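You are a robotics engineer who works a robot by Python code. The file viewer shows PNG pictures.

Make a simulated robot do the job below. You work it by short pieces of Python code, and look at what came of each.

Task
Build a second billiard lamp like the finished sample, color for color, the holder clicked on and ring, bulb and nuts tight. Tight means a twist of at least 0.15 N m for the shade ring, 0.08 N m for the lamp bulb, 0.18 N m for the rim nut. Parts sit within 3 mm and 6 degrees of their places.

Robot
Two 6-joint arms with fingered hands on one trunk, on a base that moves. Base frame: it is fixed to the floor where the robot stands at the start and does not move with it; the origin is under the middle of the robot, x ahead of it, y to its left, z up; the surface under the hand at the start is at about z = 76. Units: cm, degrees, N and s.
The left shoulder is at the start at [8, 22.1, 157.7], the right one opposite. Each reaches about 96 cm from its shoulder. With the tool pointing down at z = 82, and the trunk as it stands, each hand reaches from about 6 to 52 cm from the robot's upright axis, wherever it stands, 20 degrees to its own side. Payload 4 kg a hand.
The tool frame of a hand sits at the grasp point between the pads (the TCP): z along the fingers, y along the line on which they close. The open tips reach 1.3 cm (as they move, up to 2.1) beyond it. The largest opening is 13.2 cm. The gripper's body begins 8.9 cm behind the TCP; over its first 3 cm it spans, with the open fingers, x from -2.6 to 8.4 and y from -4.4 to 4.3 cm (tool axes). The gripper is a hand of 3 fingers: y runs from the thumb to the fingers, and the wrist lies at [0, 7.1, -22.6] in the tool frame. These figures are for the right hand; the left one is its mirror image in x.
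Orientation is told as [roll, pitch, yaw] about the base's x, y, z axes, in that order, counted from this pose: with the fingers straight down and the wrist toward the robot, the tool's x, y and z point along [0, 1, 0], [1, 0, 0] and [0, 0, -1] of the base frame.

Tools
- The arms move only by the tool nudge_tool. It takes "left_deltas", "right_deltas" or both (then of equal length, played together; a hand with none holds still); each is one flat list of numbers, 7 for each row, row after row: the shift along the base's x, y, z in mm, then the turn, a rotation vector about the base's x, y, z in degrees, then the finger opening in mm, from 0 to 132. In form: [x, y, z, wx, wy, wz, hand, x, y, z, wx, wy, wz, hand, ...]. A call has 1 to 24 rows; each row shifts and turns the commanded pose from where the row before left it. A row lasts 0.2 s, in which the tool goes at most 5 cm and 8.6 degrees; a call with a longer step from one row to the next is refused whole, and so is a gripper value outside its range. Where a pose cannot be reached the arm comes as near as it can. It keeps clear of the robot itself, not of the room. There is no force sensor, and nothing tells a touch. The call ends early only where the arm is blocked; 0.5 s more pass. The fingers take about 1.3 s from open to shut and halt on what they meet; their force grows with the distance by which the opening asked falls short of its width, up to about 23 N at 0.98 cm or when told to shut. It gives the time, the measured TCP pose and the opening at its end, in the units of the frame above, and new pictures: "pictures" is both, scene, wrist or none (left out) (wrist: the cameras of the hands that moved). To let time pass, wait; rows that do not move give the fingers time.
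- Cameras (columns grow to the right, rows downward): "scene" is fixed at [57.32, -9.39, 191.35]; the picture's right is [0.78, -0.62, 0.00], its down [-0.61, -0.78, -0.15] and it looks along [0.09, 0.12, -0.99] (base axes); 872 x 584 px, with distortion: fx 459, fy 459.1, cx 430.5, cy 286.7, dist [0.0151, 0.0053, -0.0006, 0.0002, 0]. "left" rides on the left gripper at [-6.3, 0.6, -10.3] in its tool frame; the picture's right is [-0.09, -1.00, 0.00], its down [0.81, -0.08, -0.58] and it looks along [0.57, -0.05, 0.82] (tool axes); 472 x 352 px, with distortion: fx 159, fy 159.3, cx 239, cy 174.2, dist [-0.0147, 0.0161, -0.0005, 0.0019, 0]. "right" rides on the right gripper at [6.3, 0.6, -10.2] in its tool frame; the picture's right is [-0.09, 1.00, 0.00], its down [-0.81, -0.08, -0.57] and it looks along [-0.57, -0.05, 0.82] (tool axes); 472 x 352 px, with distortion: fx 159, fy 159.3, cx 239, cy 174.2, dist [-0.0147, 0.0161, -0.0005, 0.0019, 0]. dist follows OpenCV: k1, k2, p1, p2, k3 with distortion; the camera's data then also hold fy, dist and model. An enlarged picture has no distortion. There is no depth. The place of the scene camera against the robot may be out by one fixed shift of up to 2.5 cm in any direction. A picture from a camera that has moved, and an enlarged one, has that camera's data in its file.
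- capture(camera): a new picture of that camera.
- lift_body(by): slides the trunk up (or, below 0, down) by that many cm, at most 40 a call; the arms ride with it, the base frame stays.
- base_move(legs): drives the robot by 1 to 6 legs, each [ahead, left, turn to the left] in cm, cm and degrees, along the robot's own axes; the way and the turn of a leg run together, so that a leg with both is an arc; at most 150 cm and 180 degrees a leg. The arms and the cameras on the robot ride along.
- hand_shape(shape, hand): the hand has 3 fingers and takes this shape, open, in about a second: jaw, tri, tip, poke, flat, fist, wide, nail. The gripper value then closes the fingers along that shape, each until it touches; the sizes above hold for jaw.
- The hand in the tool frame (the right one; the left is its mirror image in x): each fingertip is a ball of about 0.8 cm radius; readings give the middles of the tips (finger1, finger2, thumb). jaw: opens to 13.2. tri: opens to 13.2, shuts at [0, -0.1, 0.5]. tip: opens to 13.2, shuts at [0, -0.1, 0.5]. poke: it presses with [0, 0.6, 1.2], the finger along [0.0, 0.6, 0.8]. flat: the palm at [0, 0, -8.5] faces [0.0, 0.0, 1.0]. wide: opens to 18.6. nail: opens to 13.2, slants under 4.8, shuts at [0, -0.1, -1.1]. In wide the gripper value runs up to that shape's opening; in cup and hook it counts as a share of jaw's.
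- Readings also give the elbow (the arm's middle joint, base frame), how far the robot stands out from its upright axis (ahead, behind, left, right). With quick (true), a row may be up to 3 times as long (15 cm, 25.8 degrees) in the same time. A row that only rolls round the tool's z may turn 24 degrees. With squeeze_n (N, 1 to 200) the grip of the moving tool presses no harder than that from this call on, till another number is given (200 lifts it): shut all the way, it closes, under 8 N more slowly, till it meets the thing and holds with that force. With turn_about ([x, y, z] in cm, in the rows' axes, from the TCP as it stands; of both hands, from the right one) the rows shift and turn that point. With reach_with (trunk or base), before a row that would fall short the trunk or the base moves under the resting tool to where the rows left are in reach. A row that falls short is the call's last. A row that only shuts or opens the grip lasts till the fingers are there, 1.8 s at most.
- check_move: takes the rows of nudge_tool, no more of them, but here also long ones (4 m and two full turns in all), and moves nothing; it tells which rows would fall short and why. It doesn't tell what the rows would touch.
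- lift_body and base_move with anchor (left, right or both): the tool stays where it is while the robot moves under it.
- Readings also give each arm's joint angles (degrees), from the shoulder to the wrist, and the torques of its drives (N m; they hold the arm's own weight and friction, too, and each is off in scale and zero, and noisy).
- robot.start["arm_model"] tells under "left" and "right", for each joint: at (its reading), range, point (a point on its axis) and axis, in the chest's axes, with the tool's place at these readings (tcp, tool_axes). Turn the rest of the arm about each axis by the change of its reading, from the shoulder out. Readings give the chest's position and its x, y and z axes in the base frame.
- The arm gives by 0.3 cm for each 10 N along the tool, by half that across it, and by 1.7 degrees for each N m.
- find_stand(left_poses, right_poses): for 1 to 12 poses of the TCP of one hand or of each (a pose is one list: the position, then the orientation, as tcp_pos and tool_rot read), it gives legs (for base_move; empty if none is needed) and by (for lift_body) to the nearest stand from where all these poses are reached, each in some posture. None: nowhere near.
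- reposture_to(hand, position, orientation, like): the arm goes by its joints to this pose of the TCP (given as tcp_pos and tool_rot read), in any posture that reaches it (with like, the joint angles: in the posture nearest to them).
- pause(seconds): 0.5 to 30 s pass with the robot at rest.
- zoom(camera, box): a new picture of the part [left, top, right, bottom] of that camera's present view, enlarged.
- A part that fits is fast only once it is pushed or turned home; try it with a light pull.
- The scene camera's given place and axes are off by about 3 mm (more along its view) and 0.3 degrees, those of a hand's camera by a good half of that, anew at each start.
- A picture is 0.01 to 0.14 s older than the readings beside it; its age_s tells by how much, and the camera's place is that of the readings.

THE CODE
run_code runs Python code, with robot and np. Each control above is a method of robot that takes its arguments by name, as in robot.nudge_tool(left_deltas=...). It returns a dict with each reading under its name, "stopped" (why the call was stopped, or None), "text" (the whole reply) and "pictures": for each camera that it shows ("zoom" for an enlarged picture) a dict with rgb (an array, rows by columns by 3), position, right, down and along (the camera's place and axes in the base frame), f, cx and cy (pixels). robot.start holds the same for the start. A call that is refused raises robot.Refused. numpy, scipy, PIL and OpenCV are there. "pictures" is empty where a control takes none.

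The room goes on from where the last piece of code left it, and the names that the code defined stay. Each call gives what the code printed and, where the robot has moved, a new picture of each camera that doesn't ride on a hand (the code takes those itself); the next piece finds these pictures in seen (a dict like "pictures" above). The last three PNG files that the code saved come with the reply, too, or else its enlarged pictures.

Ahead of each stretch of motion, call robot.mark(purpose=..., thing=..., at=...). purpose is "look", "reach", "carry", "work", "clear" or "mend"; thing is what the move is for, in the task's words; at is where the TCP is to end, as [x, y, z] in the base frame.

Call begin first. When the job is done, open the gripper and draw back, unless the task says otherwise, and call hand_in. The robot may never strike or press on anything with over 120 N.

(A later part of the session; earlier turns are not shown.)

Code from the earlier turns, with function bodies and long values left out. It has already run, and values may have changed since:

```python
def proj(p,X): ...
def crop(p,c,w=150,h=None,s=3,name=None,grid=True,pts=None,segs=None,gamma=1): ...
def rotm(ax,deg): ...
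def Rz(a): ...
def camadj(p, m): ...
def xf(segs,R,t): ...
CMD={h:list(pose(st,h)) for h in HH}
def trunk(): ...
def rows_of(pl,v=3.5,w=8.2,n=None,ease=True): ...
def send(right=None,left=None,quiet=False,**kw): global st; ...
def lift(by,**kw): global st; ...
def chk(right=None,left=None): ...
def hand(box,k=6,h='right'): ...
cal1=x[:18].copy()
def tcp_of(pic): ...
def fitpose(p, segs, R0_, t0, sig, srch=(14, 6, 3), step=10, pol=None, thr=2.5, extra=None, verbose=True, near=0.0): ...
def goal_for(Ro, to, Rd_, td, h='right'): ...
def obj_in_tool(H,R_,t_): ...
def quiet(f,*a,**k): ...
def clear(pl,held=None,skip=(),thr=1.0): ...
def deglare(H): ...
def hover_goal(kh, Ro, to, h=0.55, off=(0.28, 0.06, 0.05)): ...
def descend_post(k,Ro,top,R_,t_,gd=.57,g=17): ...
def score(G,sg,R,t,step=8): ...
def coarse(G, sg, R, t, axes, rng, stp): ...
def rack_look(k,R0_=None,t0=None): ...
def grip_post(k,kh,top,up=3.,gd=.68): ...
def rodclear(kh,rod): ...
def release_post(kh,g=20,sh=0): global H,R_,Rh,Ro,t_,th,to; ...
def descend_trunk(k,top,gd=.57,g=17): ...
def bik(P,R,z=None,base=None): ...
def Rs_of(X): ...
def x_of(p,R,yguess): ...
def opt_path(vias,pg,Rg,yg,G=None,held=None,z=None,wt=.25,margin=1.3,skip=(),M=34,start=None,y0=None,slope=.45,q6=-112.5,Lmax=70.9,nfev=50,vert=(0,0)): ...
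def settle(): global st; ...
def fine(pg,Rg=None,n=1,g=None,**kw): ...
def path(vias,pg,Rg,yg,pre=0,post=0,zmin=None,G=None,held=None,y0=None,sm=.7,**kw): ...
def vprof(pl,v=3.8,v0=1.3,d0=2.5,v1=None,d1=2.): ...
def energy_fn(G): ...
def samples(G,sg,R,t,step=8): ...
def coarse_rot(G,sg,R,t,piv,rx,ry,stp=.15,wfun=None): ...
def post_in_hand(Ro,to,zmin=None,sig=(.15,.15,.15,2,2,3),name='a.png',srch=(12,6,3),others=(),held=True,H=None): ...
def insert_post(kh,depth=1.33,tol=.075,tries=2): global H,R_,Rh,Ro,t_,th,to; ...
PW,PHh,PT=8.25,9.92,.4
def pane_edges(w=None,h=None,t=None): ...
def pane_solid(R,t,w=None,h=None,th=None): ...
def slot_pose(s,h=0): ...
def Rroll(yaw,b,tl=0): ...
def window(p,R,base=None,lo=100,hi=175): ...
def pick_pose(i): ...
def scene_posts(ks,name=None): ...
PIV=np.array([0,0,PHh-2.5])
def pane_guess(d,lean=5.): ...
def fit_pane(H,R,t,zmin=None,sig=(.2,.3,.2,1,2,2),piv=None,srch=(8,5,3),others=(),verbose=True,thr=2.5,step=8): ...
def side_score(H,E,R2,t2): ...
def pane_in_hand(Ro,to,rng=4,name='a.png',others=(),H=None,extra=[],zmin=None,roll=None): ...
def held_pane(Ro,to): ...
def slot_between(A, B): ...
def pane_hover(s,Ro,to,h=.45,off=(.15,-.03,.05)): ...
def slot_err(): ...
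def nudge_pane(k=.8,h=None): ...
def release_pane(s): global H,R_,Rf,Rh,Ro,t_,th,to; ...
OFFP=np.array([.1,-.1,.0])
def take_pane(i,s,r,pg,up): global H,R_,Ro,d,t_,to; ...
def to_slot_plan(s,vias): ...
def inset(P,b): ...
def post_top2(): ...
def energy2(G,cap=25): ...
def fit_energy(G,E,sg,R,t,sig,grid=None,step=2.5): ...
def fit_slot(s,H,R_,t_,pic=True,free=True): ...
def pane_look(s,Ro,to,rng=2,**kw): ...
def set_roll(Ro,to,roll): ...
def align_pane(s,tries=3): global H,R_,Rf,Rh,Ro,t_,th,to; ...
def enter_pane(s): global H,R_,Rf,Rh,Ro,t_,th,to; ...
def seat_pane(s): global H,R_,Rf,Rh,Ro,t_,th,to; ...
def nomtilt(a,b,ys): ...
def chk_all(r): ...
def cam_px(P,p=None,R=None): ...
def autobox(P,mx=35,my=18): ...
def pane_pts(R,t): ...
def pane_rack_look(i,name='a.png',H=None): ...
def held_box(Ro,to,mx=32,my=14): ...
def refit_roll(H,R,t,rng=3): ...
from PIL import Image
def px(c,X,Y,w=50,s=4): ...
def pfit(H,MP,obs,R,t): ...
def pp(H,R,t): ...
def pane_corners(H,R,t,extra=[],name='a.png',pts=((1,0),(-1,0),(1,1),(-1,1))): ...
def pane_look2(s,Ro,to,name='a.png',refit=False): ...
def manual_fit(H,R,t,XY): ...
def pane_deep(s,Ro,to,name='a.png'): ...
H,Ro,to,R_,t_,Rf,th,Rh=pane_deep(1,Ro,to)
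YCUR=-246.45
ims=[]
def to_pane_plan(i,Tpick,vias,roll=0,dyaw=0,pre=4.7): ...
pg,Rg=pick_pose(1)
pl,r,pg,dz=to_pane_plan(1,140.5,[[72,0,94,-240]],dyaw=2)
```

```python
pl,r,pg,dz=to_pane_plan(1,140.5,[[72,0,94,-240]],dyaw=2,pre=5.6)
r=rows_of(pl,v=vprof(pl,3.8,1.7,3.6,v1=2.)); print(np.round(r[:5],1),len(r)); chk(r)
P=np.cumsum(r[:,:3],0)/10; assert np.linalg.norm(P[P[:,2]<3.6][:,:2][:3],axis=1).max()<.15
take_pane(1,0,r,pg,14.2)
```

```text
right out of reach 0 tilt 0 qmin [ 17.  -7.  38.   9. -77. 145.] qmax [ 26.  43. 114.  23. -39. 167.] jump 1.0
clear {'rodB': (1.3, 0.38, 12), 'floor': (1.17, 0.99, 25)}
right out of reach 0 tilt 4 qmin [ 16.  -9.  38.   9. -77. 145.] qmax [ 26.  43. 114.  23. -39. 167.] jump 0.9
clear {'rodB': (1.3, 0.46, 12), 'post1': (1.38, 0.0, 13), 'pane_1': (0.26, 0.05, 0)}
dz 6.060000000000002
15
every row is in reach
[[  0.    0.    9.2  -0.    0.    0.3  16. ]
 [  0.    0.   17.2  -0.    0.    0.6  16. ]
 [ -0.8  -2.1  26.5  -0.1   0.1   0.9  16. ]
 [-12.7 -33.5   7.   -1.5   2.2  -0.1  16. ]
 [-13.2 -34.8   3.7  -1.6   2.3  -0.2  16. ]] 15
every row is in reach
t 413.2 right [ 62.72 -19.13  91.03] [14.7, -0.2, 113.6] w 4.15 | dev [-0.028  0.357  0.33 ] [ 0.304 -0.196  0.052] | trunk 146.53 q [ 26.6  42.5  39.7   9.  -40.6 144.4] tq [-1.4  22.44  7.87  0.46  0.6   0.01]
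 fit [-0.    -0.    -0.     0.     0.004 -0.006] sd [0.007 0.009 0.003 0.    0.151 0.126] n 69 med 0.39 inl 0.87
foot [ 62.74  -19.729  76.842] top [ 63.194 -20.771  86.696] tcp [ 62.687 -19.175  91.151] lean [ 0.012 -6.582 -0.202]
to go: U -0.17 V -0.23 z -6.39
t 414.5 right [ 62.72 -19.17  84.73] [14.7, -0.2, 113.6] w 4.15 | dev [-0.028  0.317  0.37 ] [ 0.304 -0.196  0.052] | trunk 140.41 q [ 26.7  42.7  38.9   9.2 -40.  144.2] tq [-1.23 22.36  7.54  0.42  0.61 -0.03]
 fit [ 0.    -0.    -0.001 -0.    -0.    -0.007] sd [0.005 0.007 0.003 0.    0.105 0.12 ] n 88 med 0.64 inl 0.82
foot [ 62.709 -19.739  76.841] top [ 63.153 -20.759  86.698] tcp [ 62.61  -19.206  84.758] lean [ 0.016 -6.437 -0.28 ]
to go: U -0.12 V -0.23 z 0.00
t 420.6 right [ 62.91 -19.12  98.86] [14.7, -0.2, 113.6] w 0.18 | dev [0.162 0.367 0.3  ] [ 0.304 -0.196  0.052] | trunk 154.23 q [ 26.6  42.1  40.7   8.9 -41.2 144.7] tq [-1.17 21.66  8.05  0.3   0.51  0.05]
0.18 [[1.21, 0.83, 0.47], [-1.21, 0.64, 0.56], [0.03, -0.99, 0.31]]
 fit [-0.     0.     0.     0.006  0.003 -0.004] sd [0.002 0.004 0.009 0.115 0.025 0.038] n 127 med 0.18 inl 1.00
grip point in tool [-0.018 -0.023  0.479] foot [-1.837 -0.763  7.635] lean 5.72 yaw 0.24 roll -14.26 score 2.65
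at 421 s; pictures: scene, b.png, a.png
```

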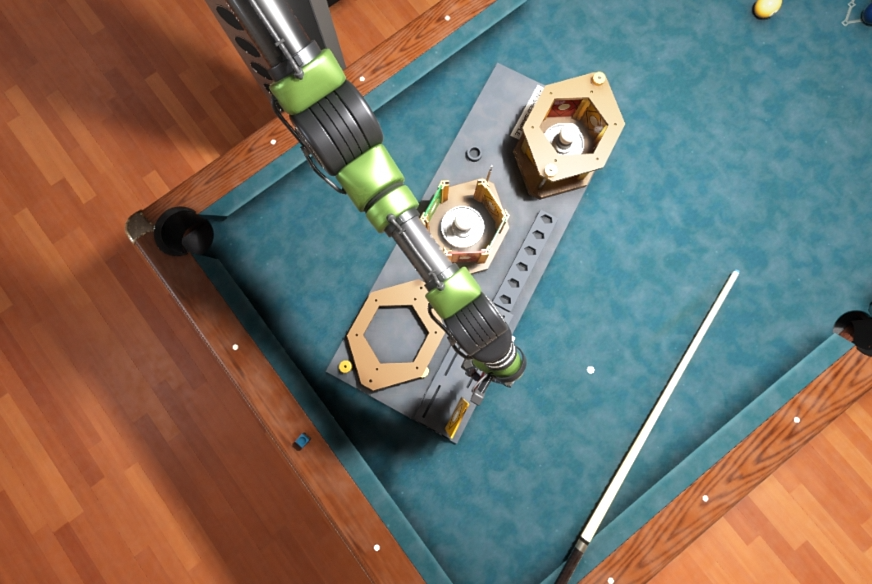

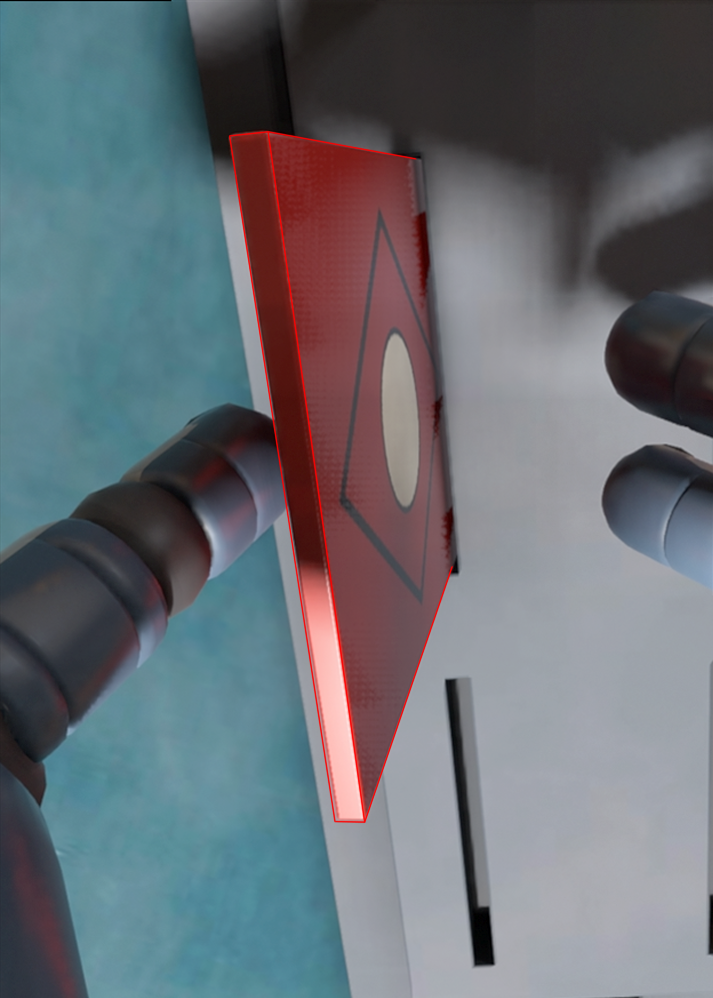

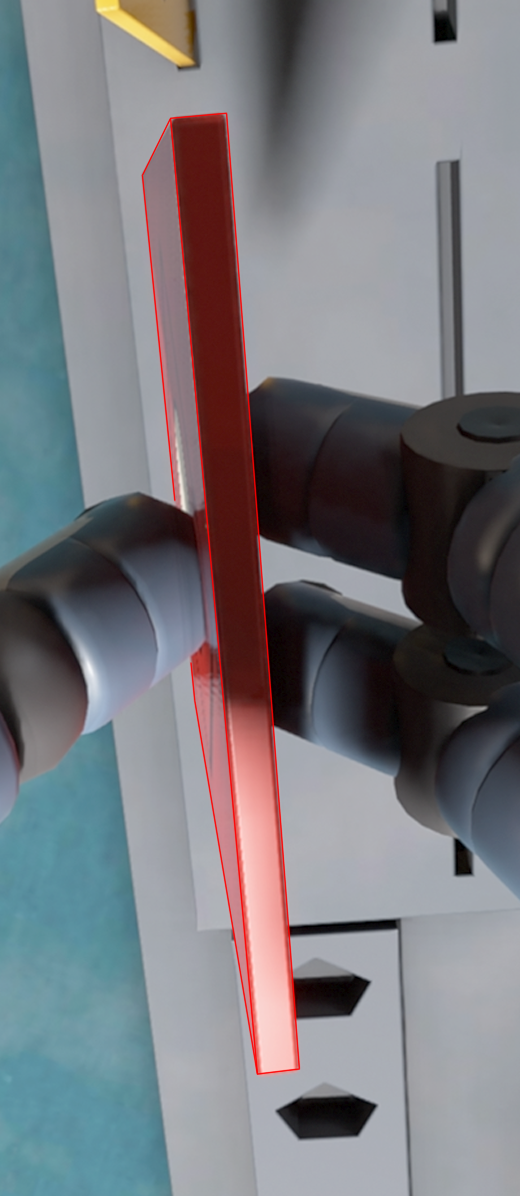

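```python
pl,r=to_slot_plan(0,[[76,0,100,-186]]); print(np.round(r,1))
```

```text
[87.169 16.074 97.123] (array([[   5.007,   -0.559,  102.06 ,   37.257, -108.411,   60.059]]), array([51.062]))
right out of reach 0 tilt 0 qmin [   5.   -0.   38.    9. -110.   61.] qmax [ 26.  43. 104.  39. -40. 145.] jump 1.0
clear {'post1': (0.97, 0.99, 'held'), 'post0': (0.86, 0.99, 'held'), 'post4': (1.09, 0.68, 'held')}
right out of reach 0 tilt 0 qmin [   5.   -1.   38.    9. -109.   60.] qmax [ 26.  43. 103.  39. -40. 145.] jump 0.8
clear {'post1': (0.54, 0.99, 'held'), 'post0': (0.32, 0.99, 'held'), 'post4': (1.08, 0.66, 'held'), 'pane_5': (1.16, 0.99, 'held'), 'pane_1': (1.35, 0.99, 'held')}
20
every row is in reach
[[ 7.9 11.5 -0.1  0.2  0.   3.9  0. ]
 [14.3 20.9 -0.2  0.3  0.1  7.   0. ]
 [14.3 20.9 -0.2  0.3  0.2  7.   0. ]
 [14.3 20.9 -0.2  0.3  0.2  7.   0. ]
 [14.3 20.9 -0.2  0.2  0.2  7.   0. ]
 [14.3 20.9 -0.2  0.2  0.3  7.   0. ]
 [14.3 20.9 -0.2  0.2  0.3  7.   0. ]
 [14.3 20.9 -0.2  0.1  0.3  7.   0. ]
 [14.3 20.9 -0.2  0.1  0.3  7.   0. ]
 [14.3 20.9 -0.2  0.1  0.3  7.   0. ]
 [14.3 20.9 -0.2  0.   0.3  7.   0. ]
 [14.3 20.9 -0.2 -0.   0.3  7.   0. ]
 [14.3 20.9 -0.2 -0.1  0.3  7.   0. ]
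 [14.3 20.9 -0.2 -0.1  0.3  7.   0. ]
 [14.3 20.8 -0.2 -0.1  0.3  7.   0. ]
 [14.3 20.8 -0.3 -0.2  0.3  7.   0. ]
 [12.1 17.6 -0.3 -0.2  0.2  5.9  0. ]
 [ 6.6  9.5 -0.8 -0.1  0.1  3.2  0. ]
 [ 2.7  3.8 -5.7 -0.1  0.   1.3  0. ]
 [ 0.4  0.5 -3.8 -0.   0.   0.2  0. ]]
at 421 s; pictures: scene
```

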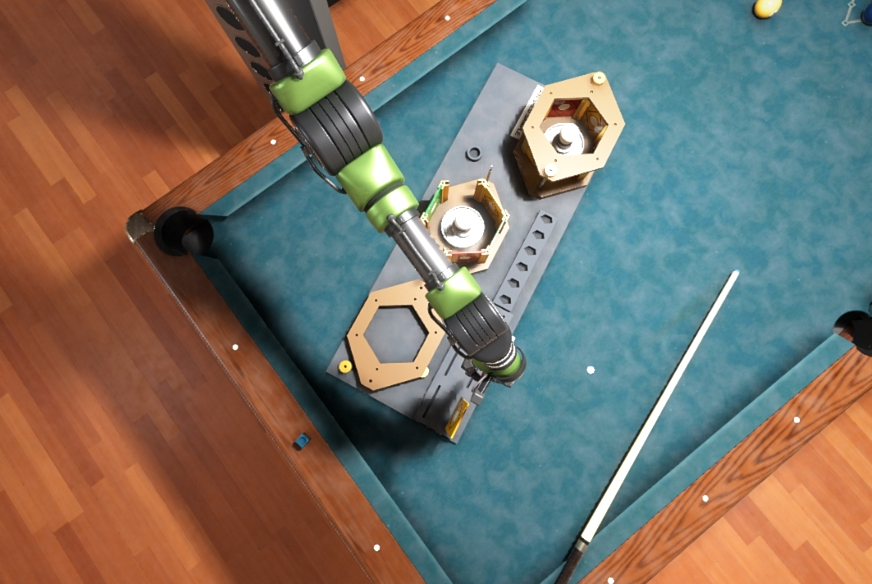

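```python
send(r); settle()
H,Ro,to,R_,t_,Rf,th,Rh=pane_look(0,Ro,to,rng=3); print(slot_err())
```

```text
t 425.9 right [87.35 16.47 97.53] [14.1, -5.8, -126.5] w 0.18 | dev [0.181 0.396 0.407] [ 0.036  0.159 -0.102] | trunk 154.27 q [   4.8   -0.9  103.    37.3 -108.7   60.8] tq [-0.79  9.51  7.78  0.75  0.05  0.01]
 fit [ 0. -0. -0. -0. -0. -0.] sd [0.002 0.003 0.007 0.    0.025 0.037] n 135 med 0.30 inl 0.99
grip point in tool [-0.025 -0.051  0.48 ] foot [-1.846 -0.736  7.64 ] lean 5.29 yaw 0.85 roll -14.27 score 2.43
 posts: dz 0.03 score 3.77 | near 16 segs shift [-0.001  0.001] 0.2 | far 5 segs shift [0.056 0.123] 0.0
slot length 8.58 foot [0.389 0.085 0.774] near end [ 0.328 -4.039  0.758] far end [0.449 4.209 0.789] rot [-0.224 -0.59  -0.836]
(array([0.389, 0.085, 0.774]), array([0.328, 0.449]), array([-0.224, -0.59 , -0.836]))
at 426 s; pictures: scene, a.png
```

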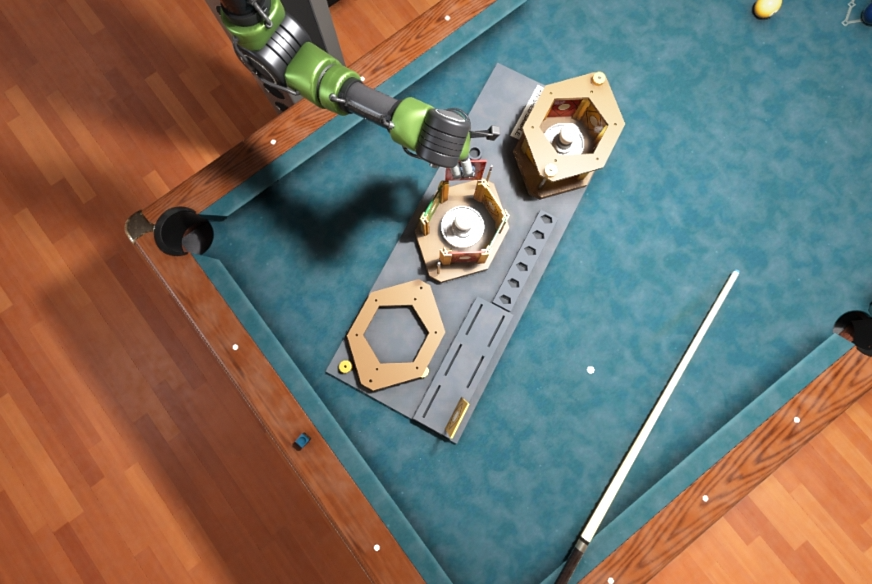

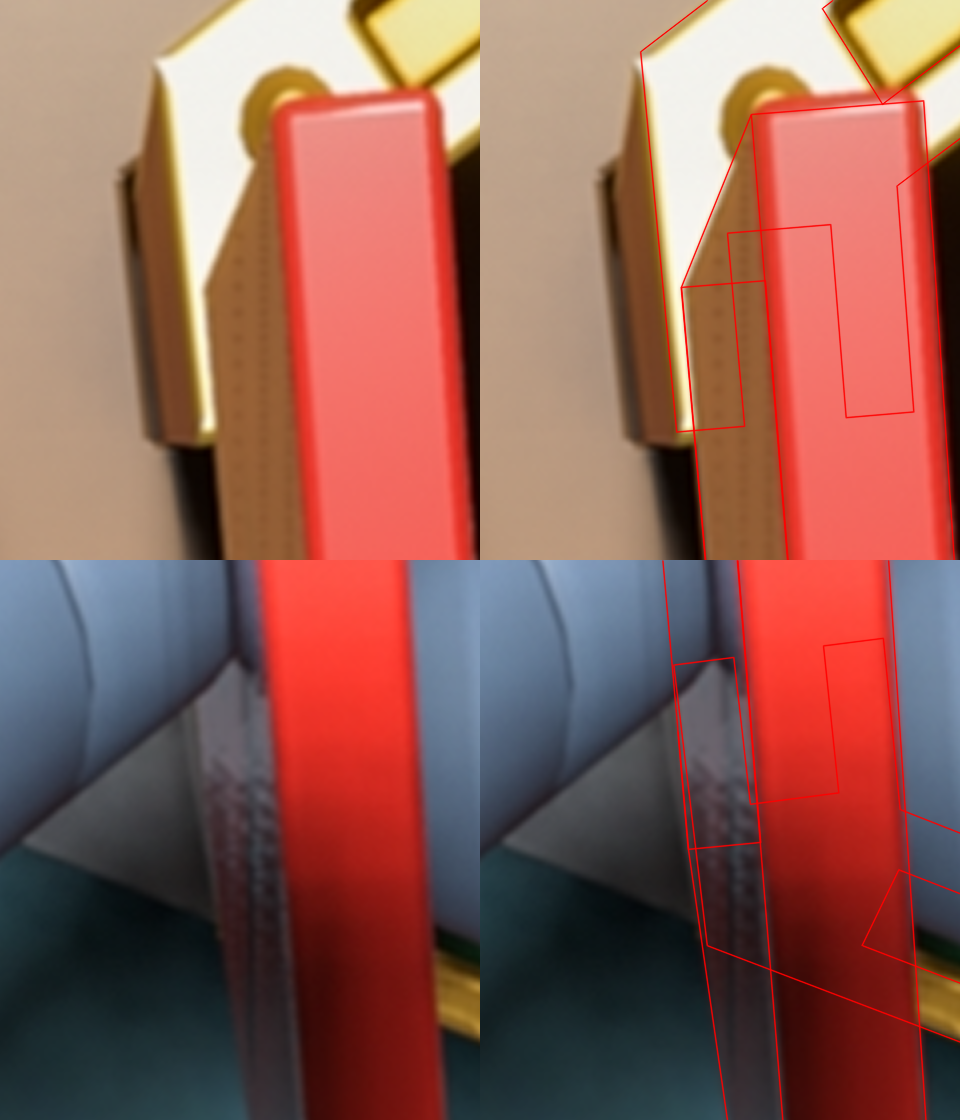

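```python
e,ends,rv=slot_err()
print(Rh.T@np.array([.056,.123,0]))
pg,Rg=goal_for(R_,t_,Rf,th+[0,0,.4]+Rh@[e[0]*.05,0,0]); fine(pg,Rg,n=2)
H,Ro,to,R_,t_,Rf,th,Rh=pane_look(0,Ro,to); print(slot_err())
```

```text
[0.132 0.028 0.   ]
 fit [ 0. -0. -0. -0.  0.  0.] sd [0.002 0.003 0.007 0.    0.025 0.036] n 133 med 0.29 inl 0.99
grip point in tool [-0.023 -0.052  0.477] foot [-1.844 -0.737  7.637] lean 5.29 yaw 0.84 roll -14.27 score 2.54
 posts: dz 0.19 score 3.50 | near 22 segs shift [0.01  0.016] 1.5 | far 8 segs shift [0.005 0.021] 0.0
slot length 8.45 foot [-0.078  0.115  0.335] near end [-0.071 -4.01   0.346] far end [-0.085  4.24   0.323] rot [0.153 0.102 0.103]
(array([-0.078,  0.115,  0.335]), array([-0.071, -0.085]), array([0.153, 0.102, 0.103]))
at 428 s; pictures: scene, a.png
```

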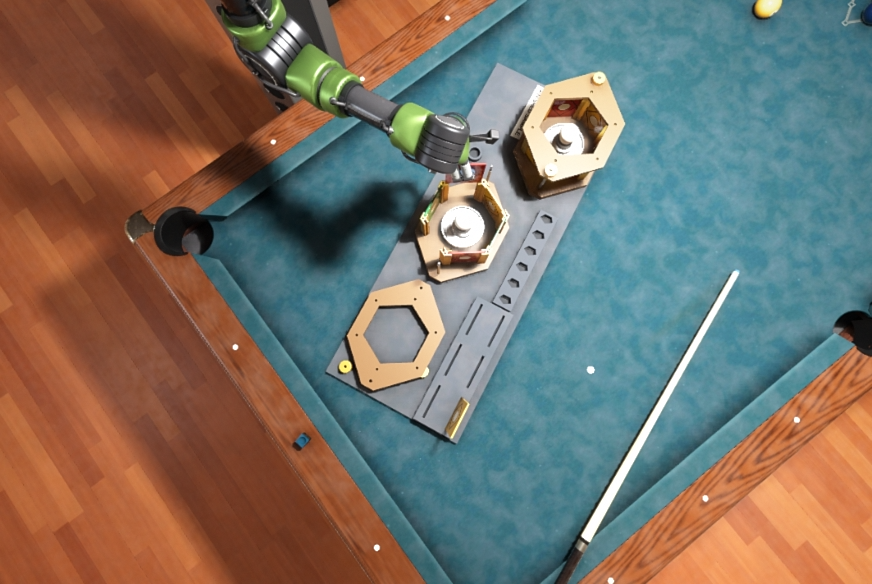

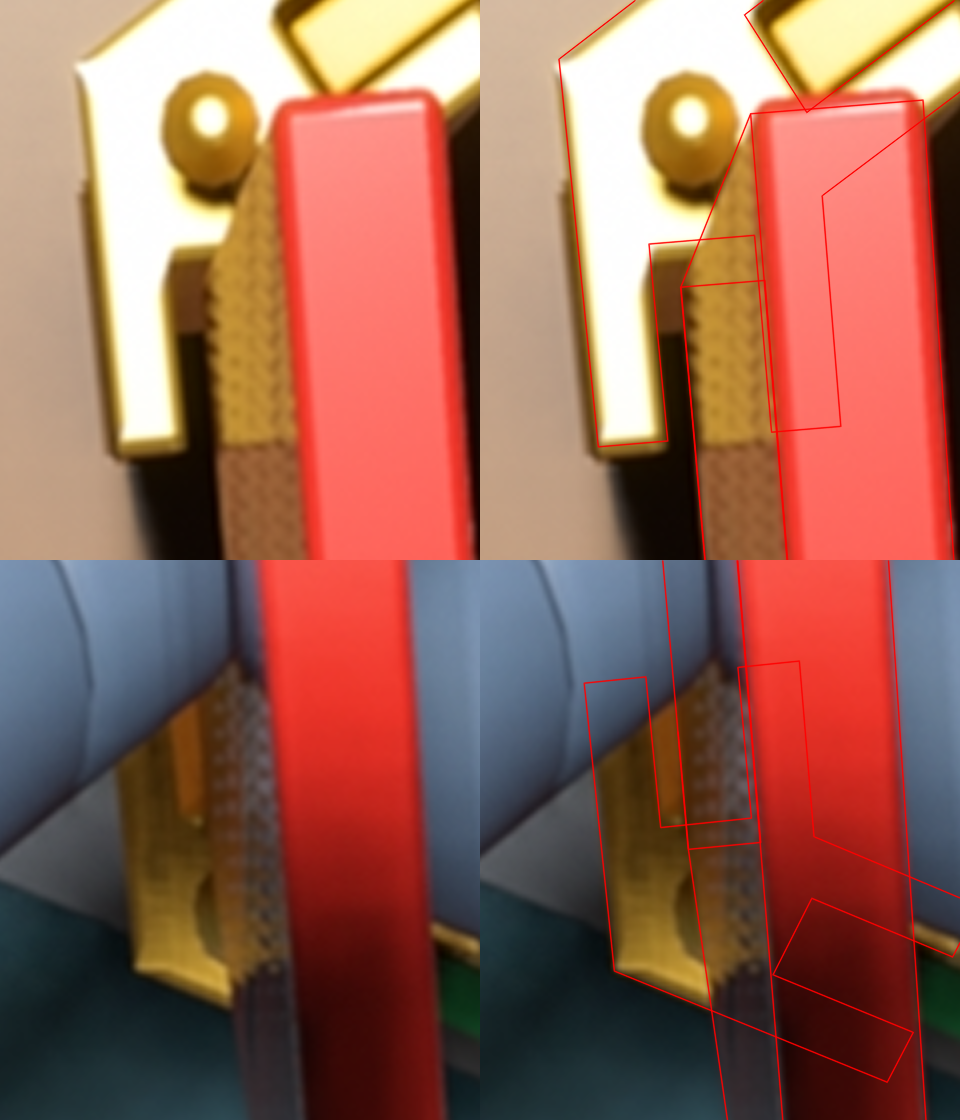

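```python
nudge_pane(.8)
H,Ro,to,R_,t_,Rf,th,Rh=pane_look(0,Ro,to); print(slot_err())
```

```text
fit [ 0.     0.    -0.    -0.    -0.    -0.001] sd [0.002 0.004 0.008 0.    0.026 0.038] n 132 med 0.29 inl 0.96
grip point in tool [ 0.006 -0.05   0.453] foot [-1.814 -0.733  7.614] lean 5.28 yaw 0.85 roll -14.26 score 2.55
 posts: dz 0.23 score 3.48 | near 22 segs shift [ 0.001 -0.   ] 0.6 | far 10 segs shift [ 0.007 -0.009] -0.5
slot length 8.44 foot [-0.093 -0.055  0.296] near end [-0.105 -4.179  0.305] far end [-0.08   4.07   0.288] rot [ 0.116  0.047 -0.173]
(array([-0.093, -0.055,  0.296]), array([-0.105, -0.08 ]), array([ 0.116,  0.047, -0.173]))
at 429 s; pictures: scene, a.png
```

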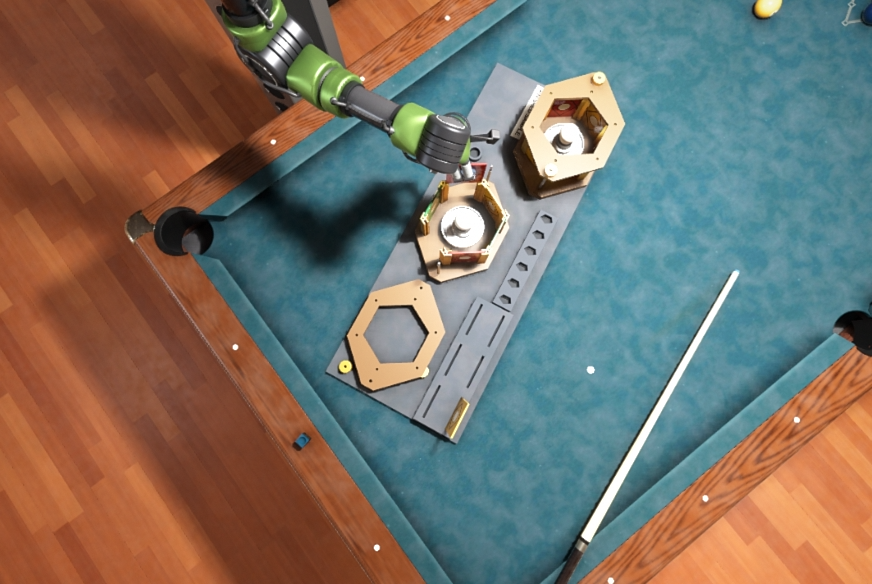

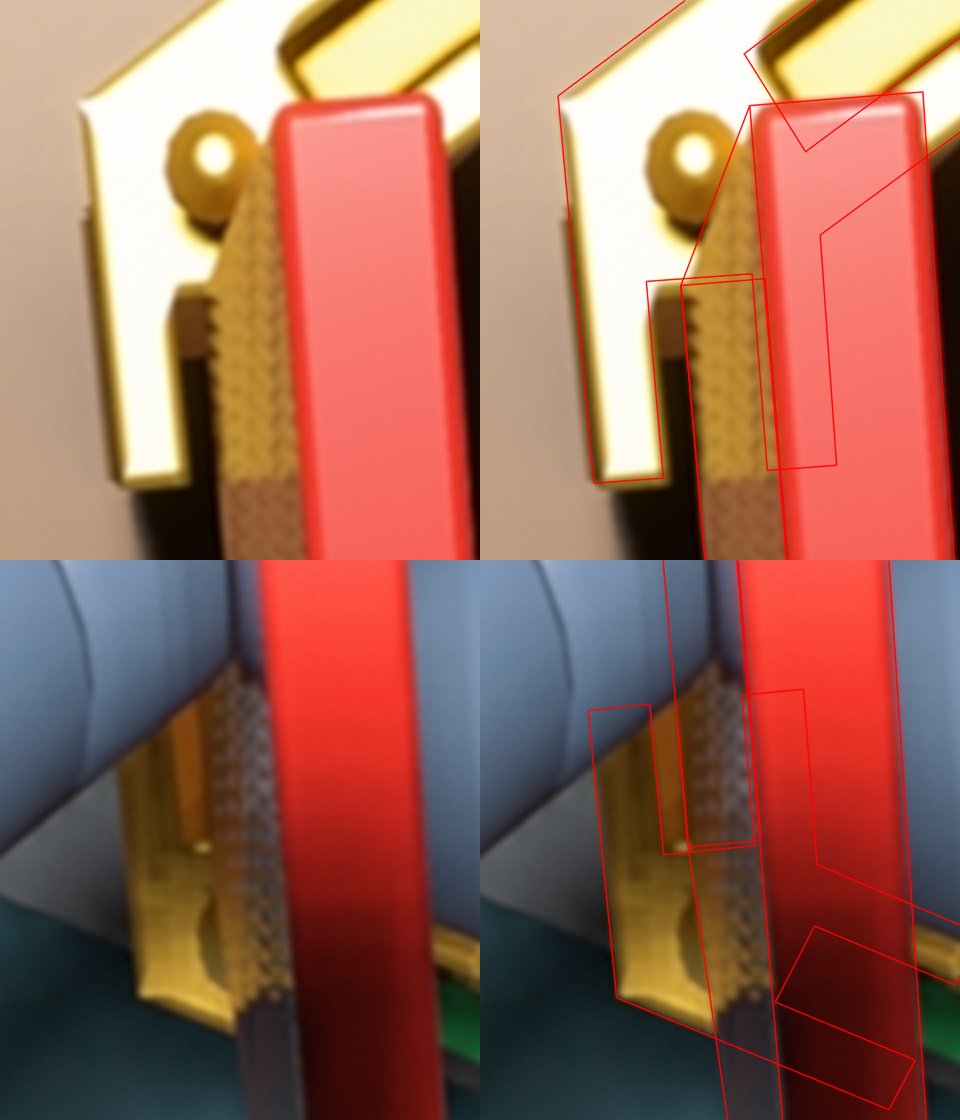

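```python
fine(CMD['right'][0]+Rh@[.075,.06,0],n=1)
H,Ro,to,R_,t_,Rf,th,Rh=pane_look(0,Ro,to); print(slot_err())
```

```text
fit [-0.     0.     0.    -0.    -0.003 -0.007] sd [0.002 0.003 0.007 0.    0.026 0.038] n 133 med 0.30 inl 0.95
grip point in tool [ 0.01  -0.051  0.45 ] foot [-1.81  -0.733  7.611] lean 5.27 yaw 0.83 roll -14.27 score 2.53
 posts: dz 0.19 score 3.48 | near 21 segs shift [0.017 0.012] 1.8 | far 9 segs shift [0.002 0.003] 0.0
slot length 8.44 foot [ 0.001 -0.034  0.271] near end [ 0.006 -4.158  0.282] far end [-0.004  4.091  0.259] rot [0.16  0.143 0.071]
(array([ 0.001, -0.034,  0.271]), array([ 0.006, -0.004]), array([0.16 , 0.143, 0.071]))
at 430 s; pictures: scene, a.png
```

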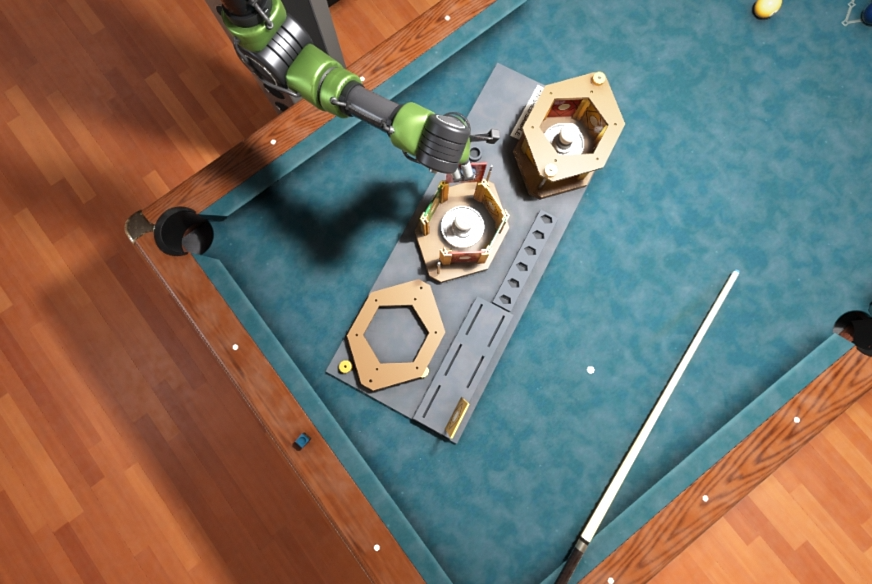

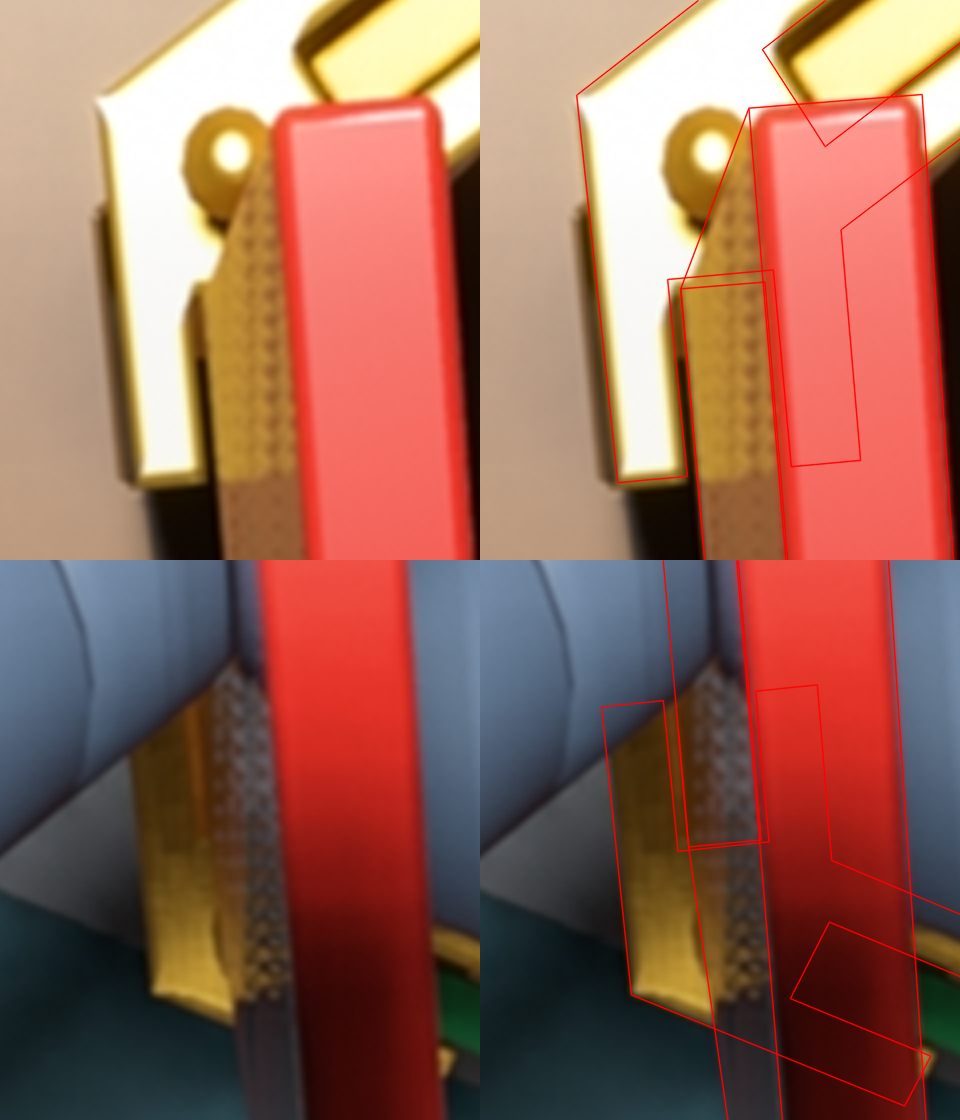

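```python
fine(CMD['right'][0]+Rh@[0,.07,0],n=1)
H,Ro,to,R_,t_,Rf,th,Rh=pane_look(0,Ro,to); print(slot_err())
```

```text
fit [-0.  0.  0. -0.  0. -0.] sd [0.002 0.003 0.007 0.    0.026 0.037] n 125 med 0.26 inl 0.98
grip point in tool [-0.021 -0.052  0.475] foot [-1.842 -0.736  7.635] lean 5.29 yaw 0.82 roll -14.27 score 2.52
 posts: dz 0.17 score 3.53 | near 21 segs shift [0.018 0.019] 1.5 | far 6 segs shift [0.003 0.014] 0.0
slot length 8.44 foot [0.011 0.066 0.303] near end [ 0.014 -4.058  0.315] far end [0.008 4.191 0.291] rot [0.159 0.16  0.044]
(array([0.011, 0.066, 0.303]), array([0.014, 0.008]), array([0.159, 0.16 , 0.044]))
at 431 s; pictures: scene, a.png
```

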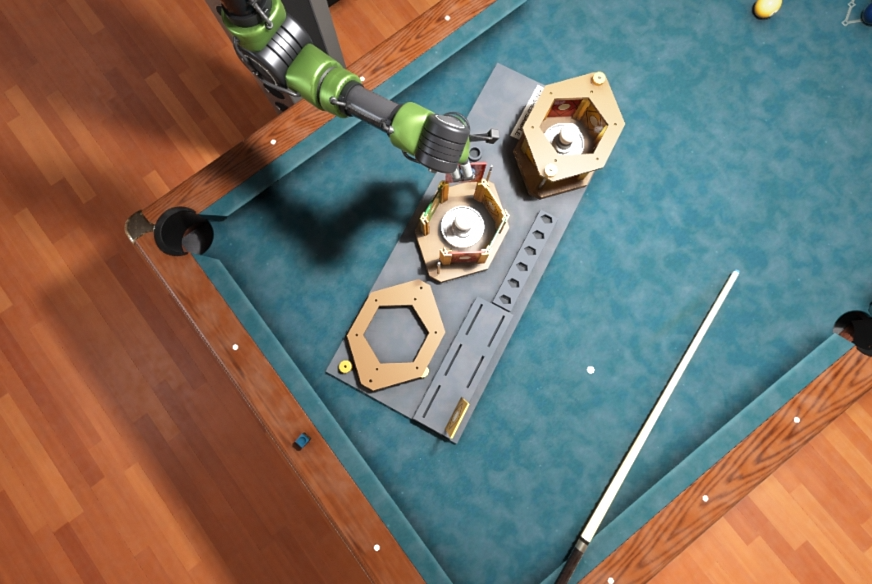

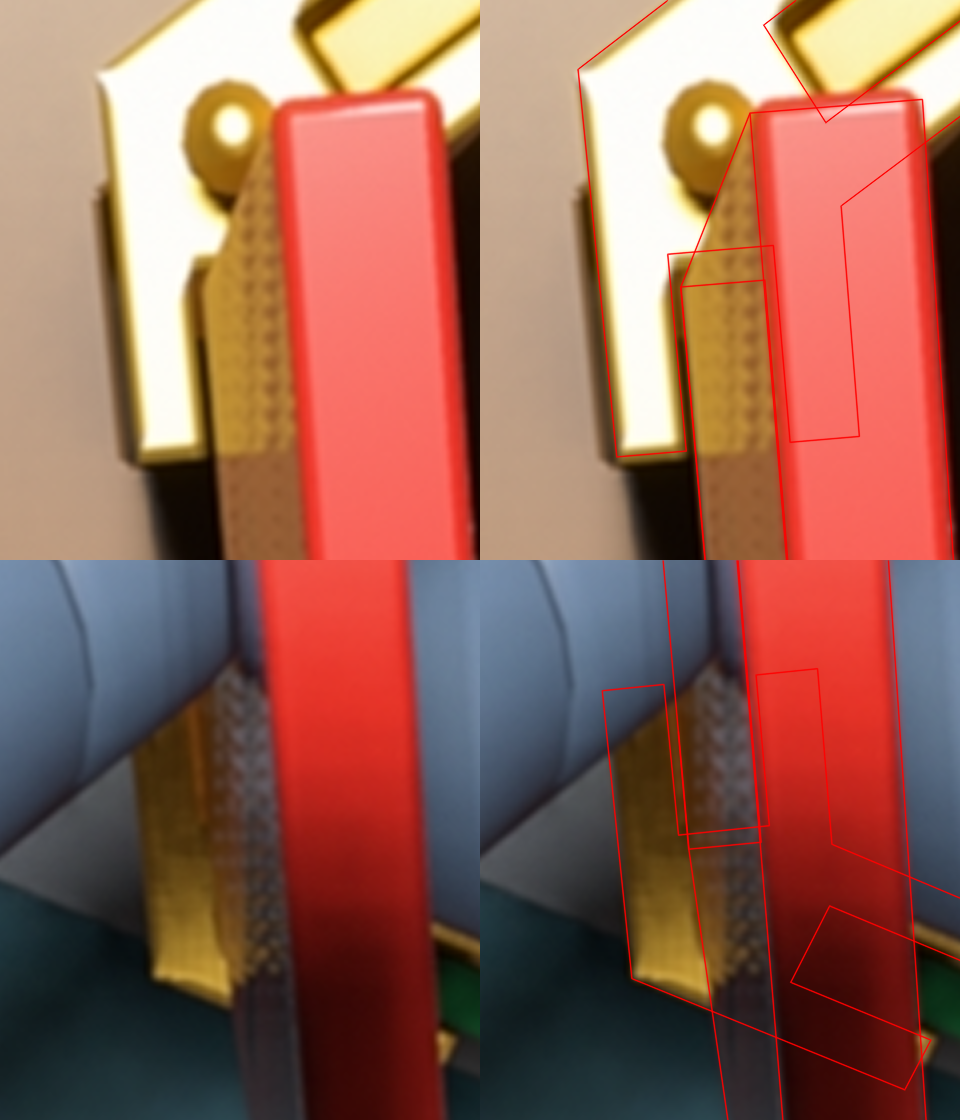

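```python
enter_pane(0); print(slot_err())
```

```text
t 431.7 right [87.05 16.16 96.33] [14.5, -5.3, -126.0] w 0.18 | dev [0.046 0.35  0.488] [-0.136  0.074 -0.316] | trunk 153.68 q [   5.9   -0.6  101.4   37.7 -108.5   58.7] tq [-0.81  8.46  7.71  0.97 -0.22  0.06]
 fit [ 0.     0.     0.    -0.    -0.001 -0.   ] sd [0.002 0.003 0.007 0.    0.027 0.04 ] n 122 med 0.26 inl 0.98
grip point in tool [ 0.003 -0.051  0.458] foot [-1.818 -0.735  7.617] lean 5.28 yaw 0.85 roll -14.27 score 2.55
 posts: dz 0.18 score 3.56 | near 21 segs shift [0.003 0.008] 1.0 | far 11 segs shift [0.008 0.003] -0.4
slot length 8.44 foot [ 0.034  0.055 -0.602] near end [ 0.03  -4.069 -0.588] far end [ 0.037  4.18  -0.617] rot [ 0.199  0.047 -0.058]
slip [ 0.023  0.001 -0.017]
(array([ 0.034,  0.055, -0.602]), array([0.03 , 0.037]), array([ 0.199,  0.047, -0.058]))
at 432 s; pictures: scene, a.png
```

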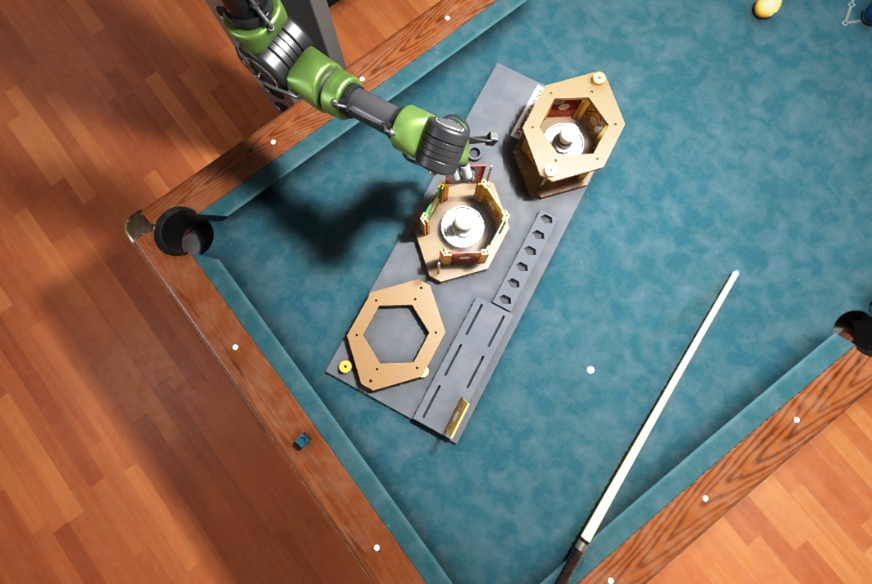

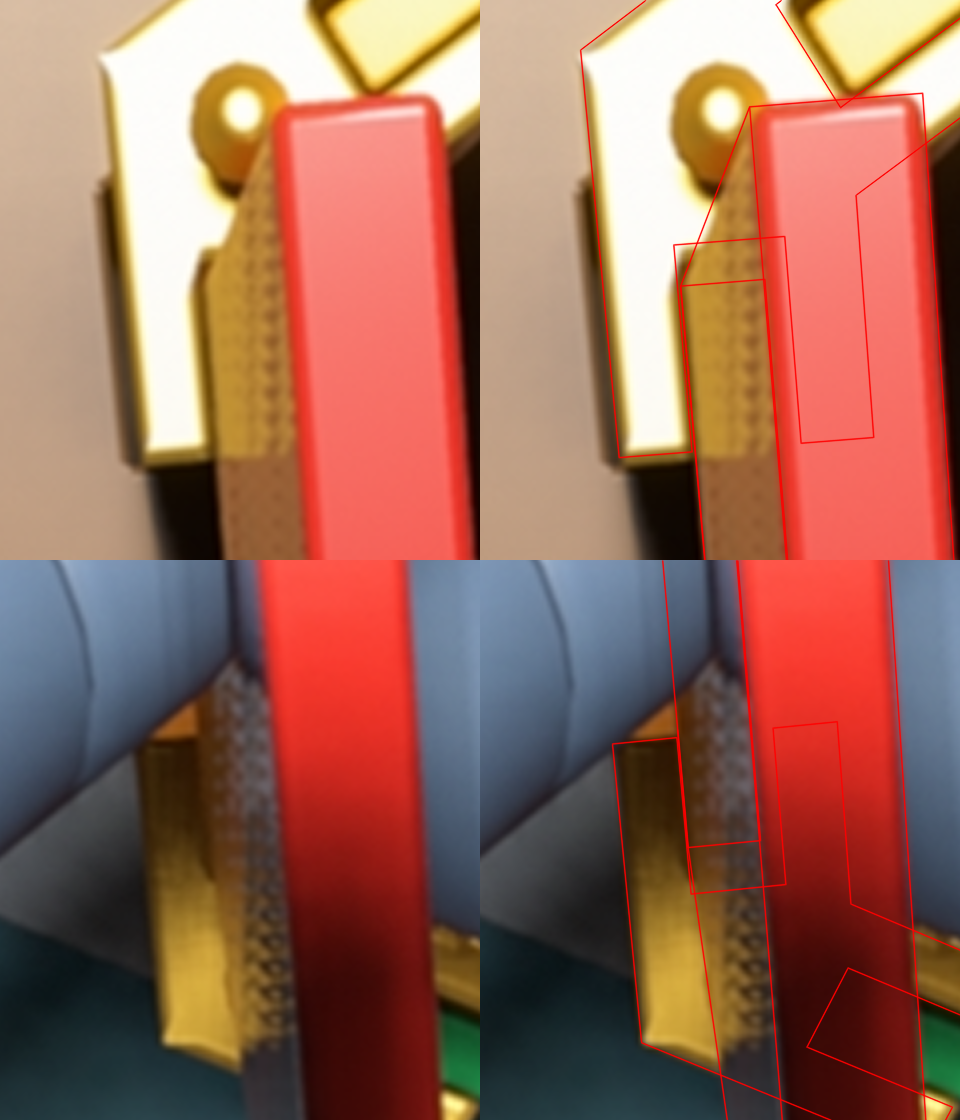

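```python
def seat_pane(s):
    global H,Ro,to,R_,t_,Rf,th,Rh
    dz=PHh+slot_err()[0][2]-.02; print('down',dz)
    clear(dict(P=np.array([CMD['right'][0]-[0,0,dz]]),R=[CMD['right'][1]],G=[16]),thr=0)
    lift(-dz); H,Ro,to,R_,t_,Rf,th,Rh=pane_deep(s,Ro,to)
seat_pane(0)
```

```text
down 9.29753193188183
clear {}
t 433.5 right [87.09 16.09 87.1 ] [14.6, -5.3, -126.0] w 0.18 | dev [0.086 0.28  0.555] [-0.194 -0.007 -0.307] | trunk 144.19 q [   5.9   -0.6  101.8   37.8 -108.8   59. ] tq [-1.71  8.49  7.67  0.81 -0.03 -0.02]
grip point in tool [ 0.001 -0.056  0.483] yaw 0.95
 posts: dz 0.27 score 3.01 | near 28 segs shift [0.008 0.026] 1.8 | far 30 segs shift [-0.002  0.005] 0.4
slot length 8.43 foot [ 0.043  0.062 -9.896] near end [ 0.056 -4.063 -9.879] far end [ 0.031  4.186 -9.913] rot [0.229 0.106 0.164]
pane top in slot frame [0.024 0.1   0.022]
at 434 s; pictures: scene, a.png
```

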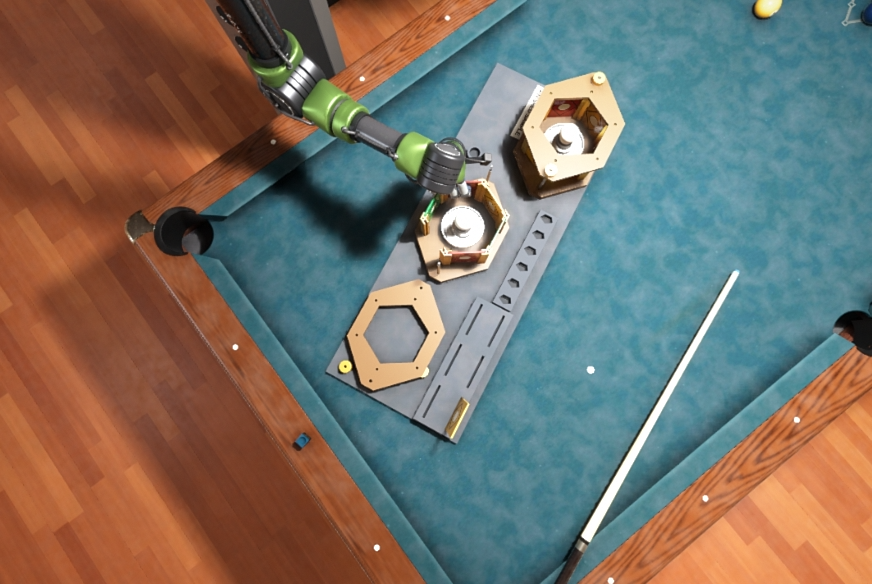

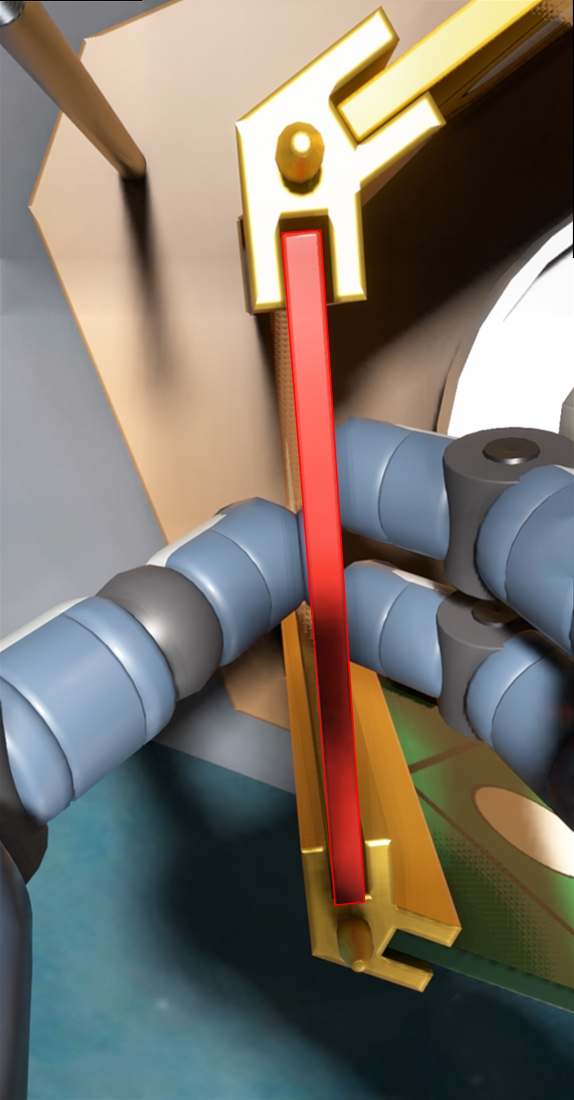

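```python
release_pane(0); YCUR=-126.45
pg,Rg=pick_pose(0); print(window(pg,Rg))
for z in (124,126,128,129,130): print(z,bik(pg[None],Rg[None],z))
p,R=CMD['right']; n=Rh[:,0]*np.sign(Rh[:,0]@R[:,1])
for ro in(0,4,8): print(ro,bik((p+[0,0,5.4])[None],(rotm(n,ro)@R)[None]))
```

```text
grip point in tool [ 0.119 -0.06   0.556] yaw 1.02
 posts: dz 0.21 score 3.07 | near 28 segs shift [0.012 0.026] 1.5 | far 30 segs shift [ 0.003 -0.002] -0.0
slot length 8.42 foot [ 0.074 -0.051 -9.916] near end [ 0.059 -4.176 -9.902] far end [ 0.09   4.073 -9.93 ] rot [ 0.187  0.122 -0.219]
pane top in slot frame [ 0.051 -0.02   0.002]
(np.float64(100.0), np.float64(130.5))
124 (array([[ 34.953,  54.134,  44.716,  13.348, -58.455, 137.809]]), array([69.209]))
126 (array([[ 34.948,  54.045,  41.558,  13.843, -55.298, 136.903]]), array([69.739]))
128 (array([[ 34.943,  54.341,  37.648,  14.492, -51.792, 135.81 ]]), array([70.322]))
129 (array([[ 34.94 ,  54.686,  35.3  ,  14.905, -49.854, 135.157]]), array([70.633]))
130 (array([[ 34.937,  55.218,  32.576,  15.404, -47.737, 134.399]]), array([70.957]))
0 (array([[   5.776,    1.11 ,  108.279,   39.867, -115.511,   64.362]]), array([48.231]))
4 (array([[   7.141,   -0.933,  109.797,   41.207, -112.976,   61.214]]), array([47.519]))
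8 (array([[   8.569,   -2.938,  111.013,   42.688, -110.4  ,   57.858]]), array([46.942]))
at 435 s; pictures: scene, a.png
```

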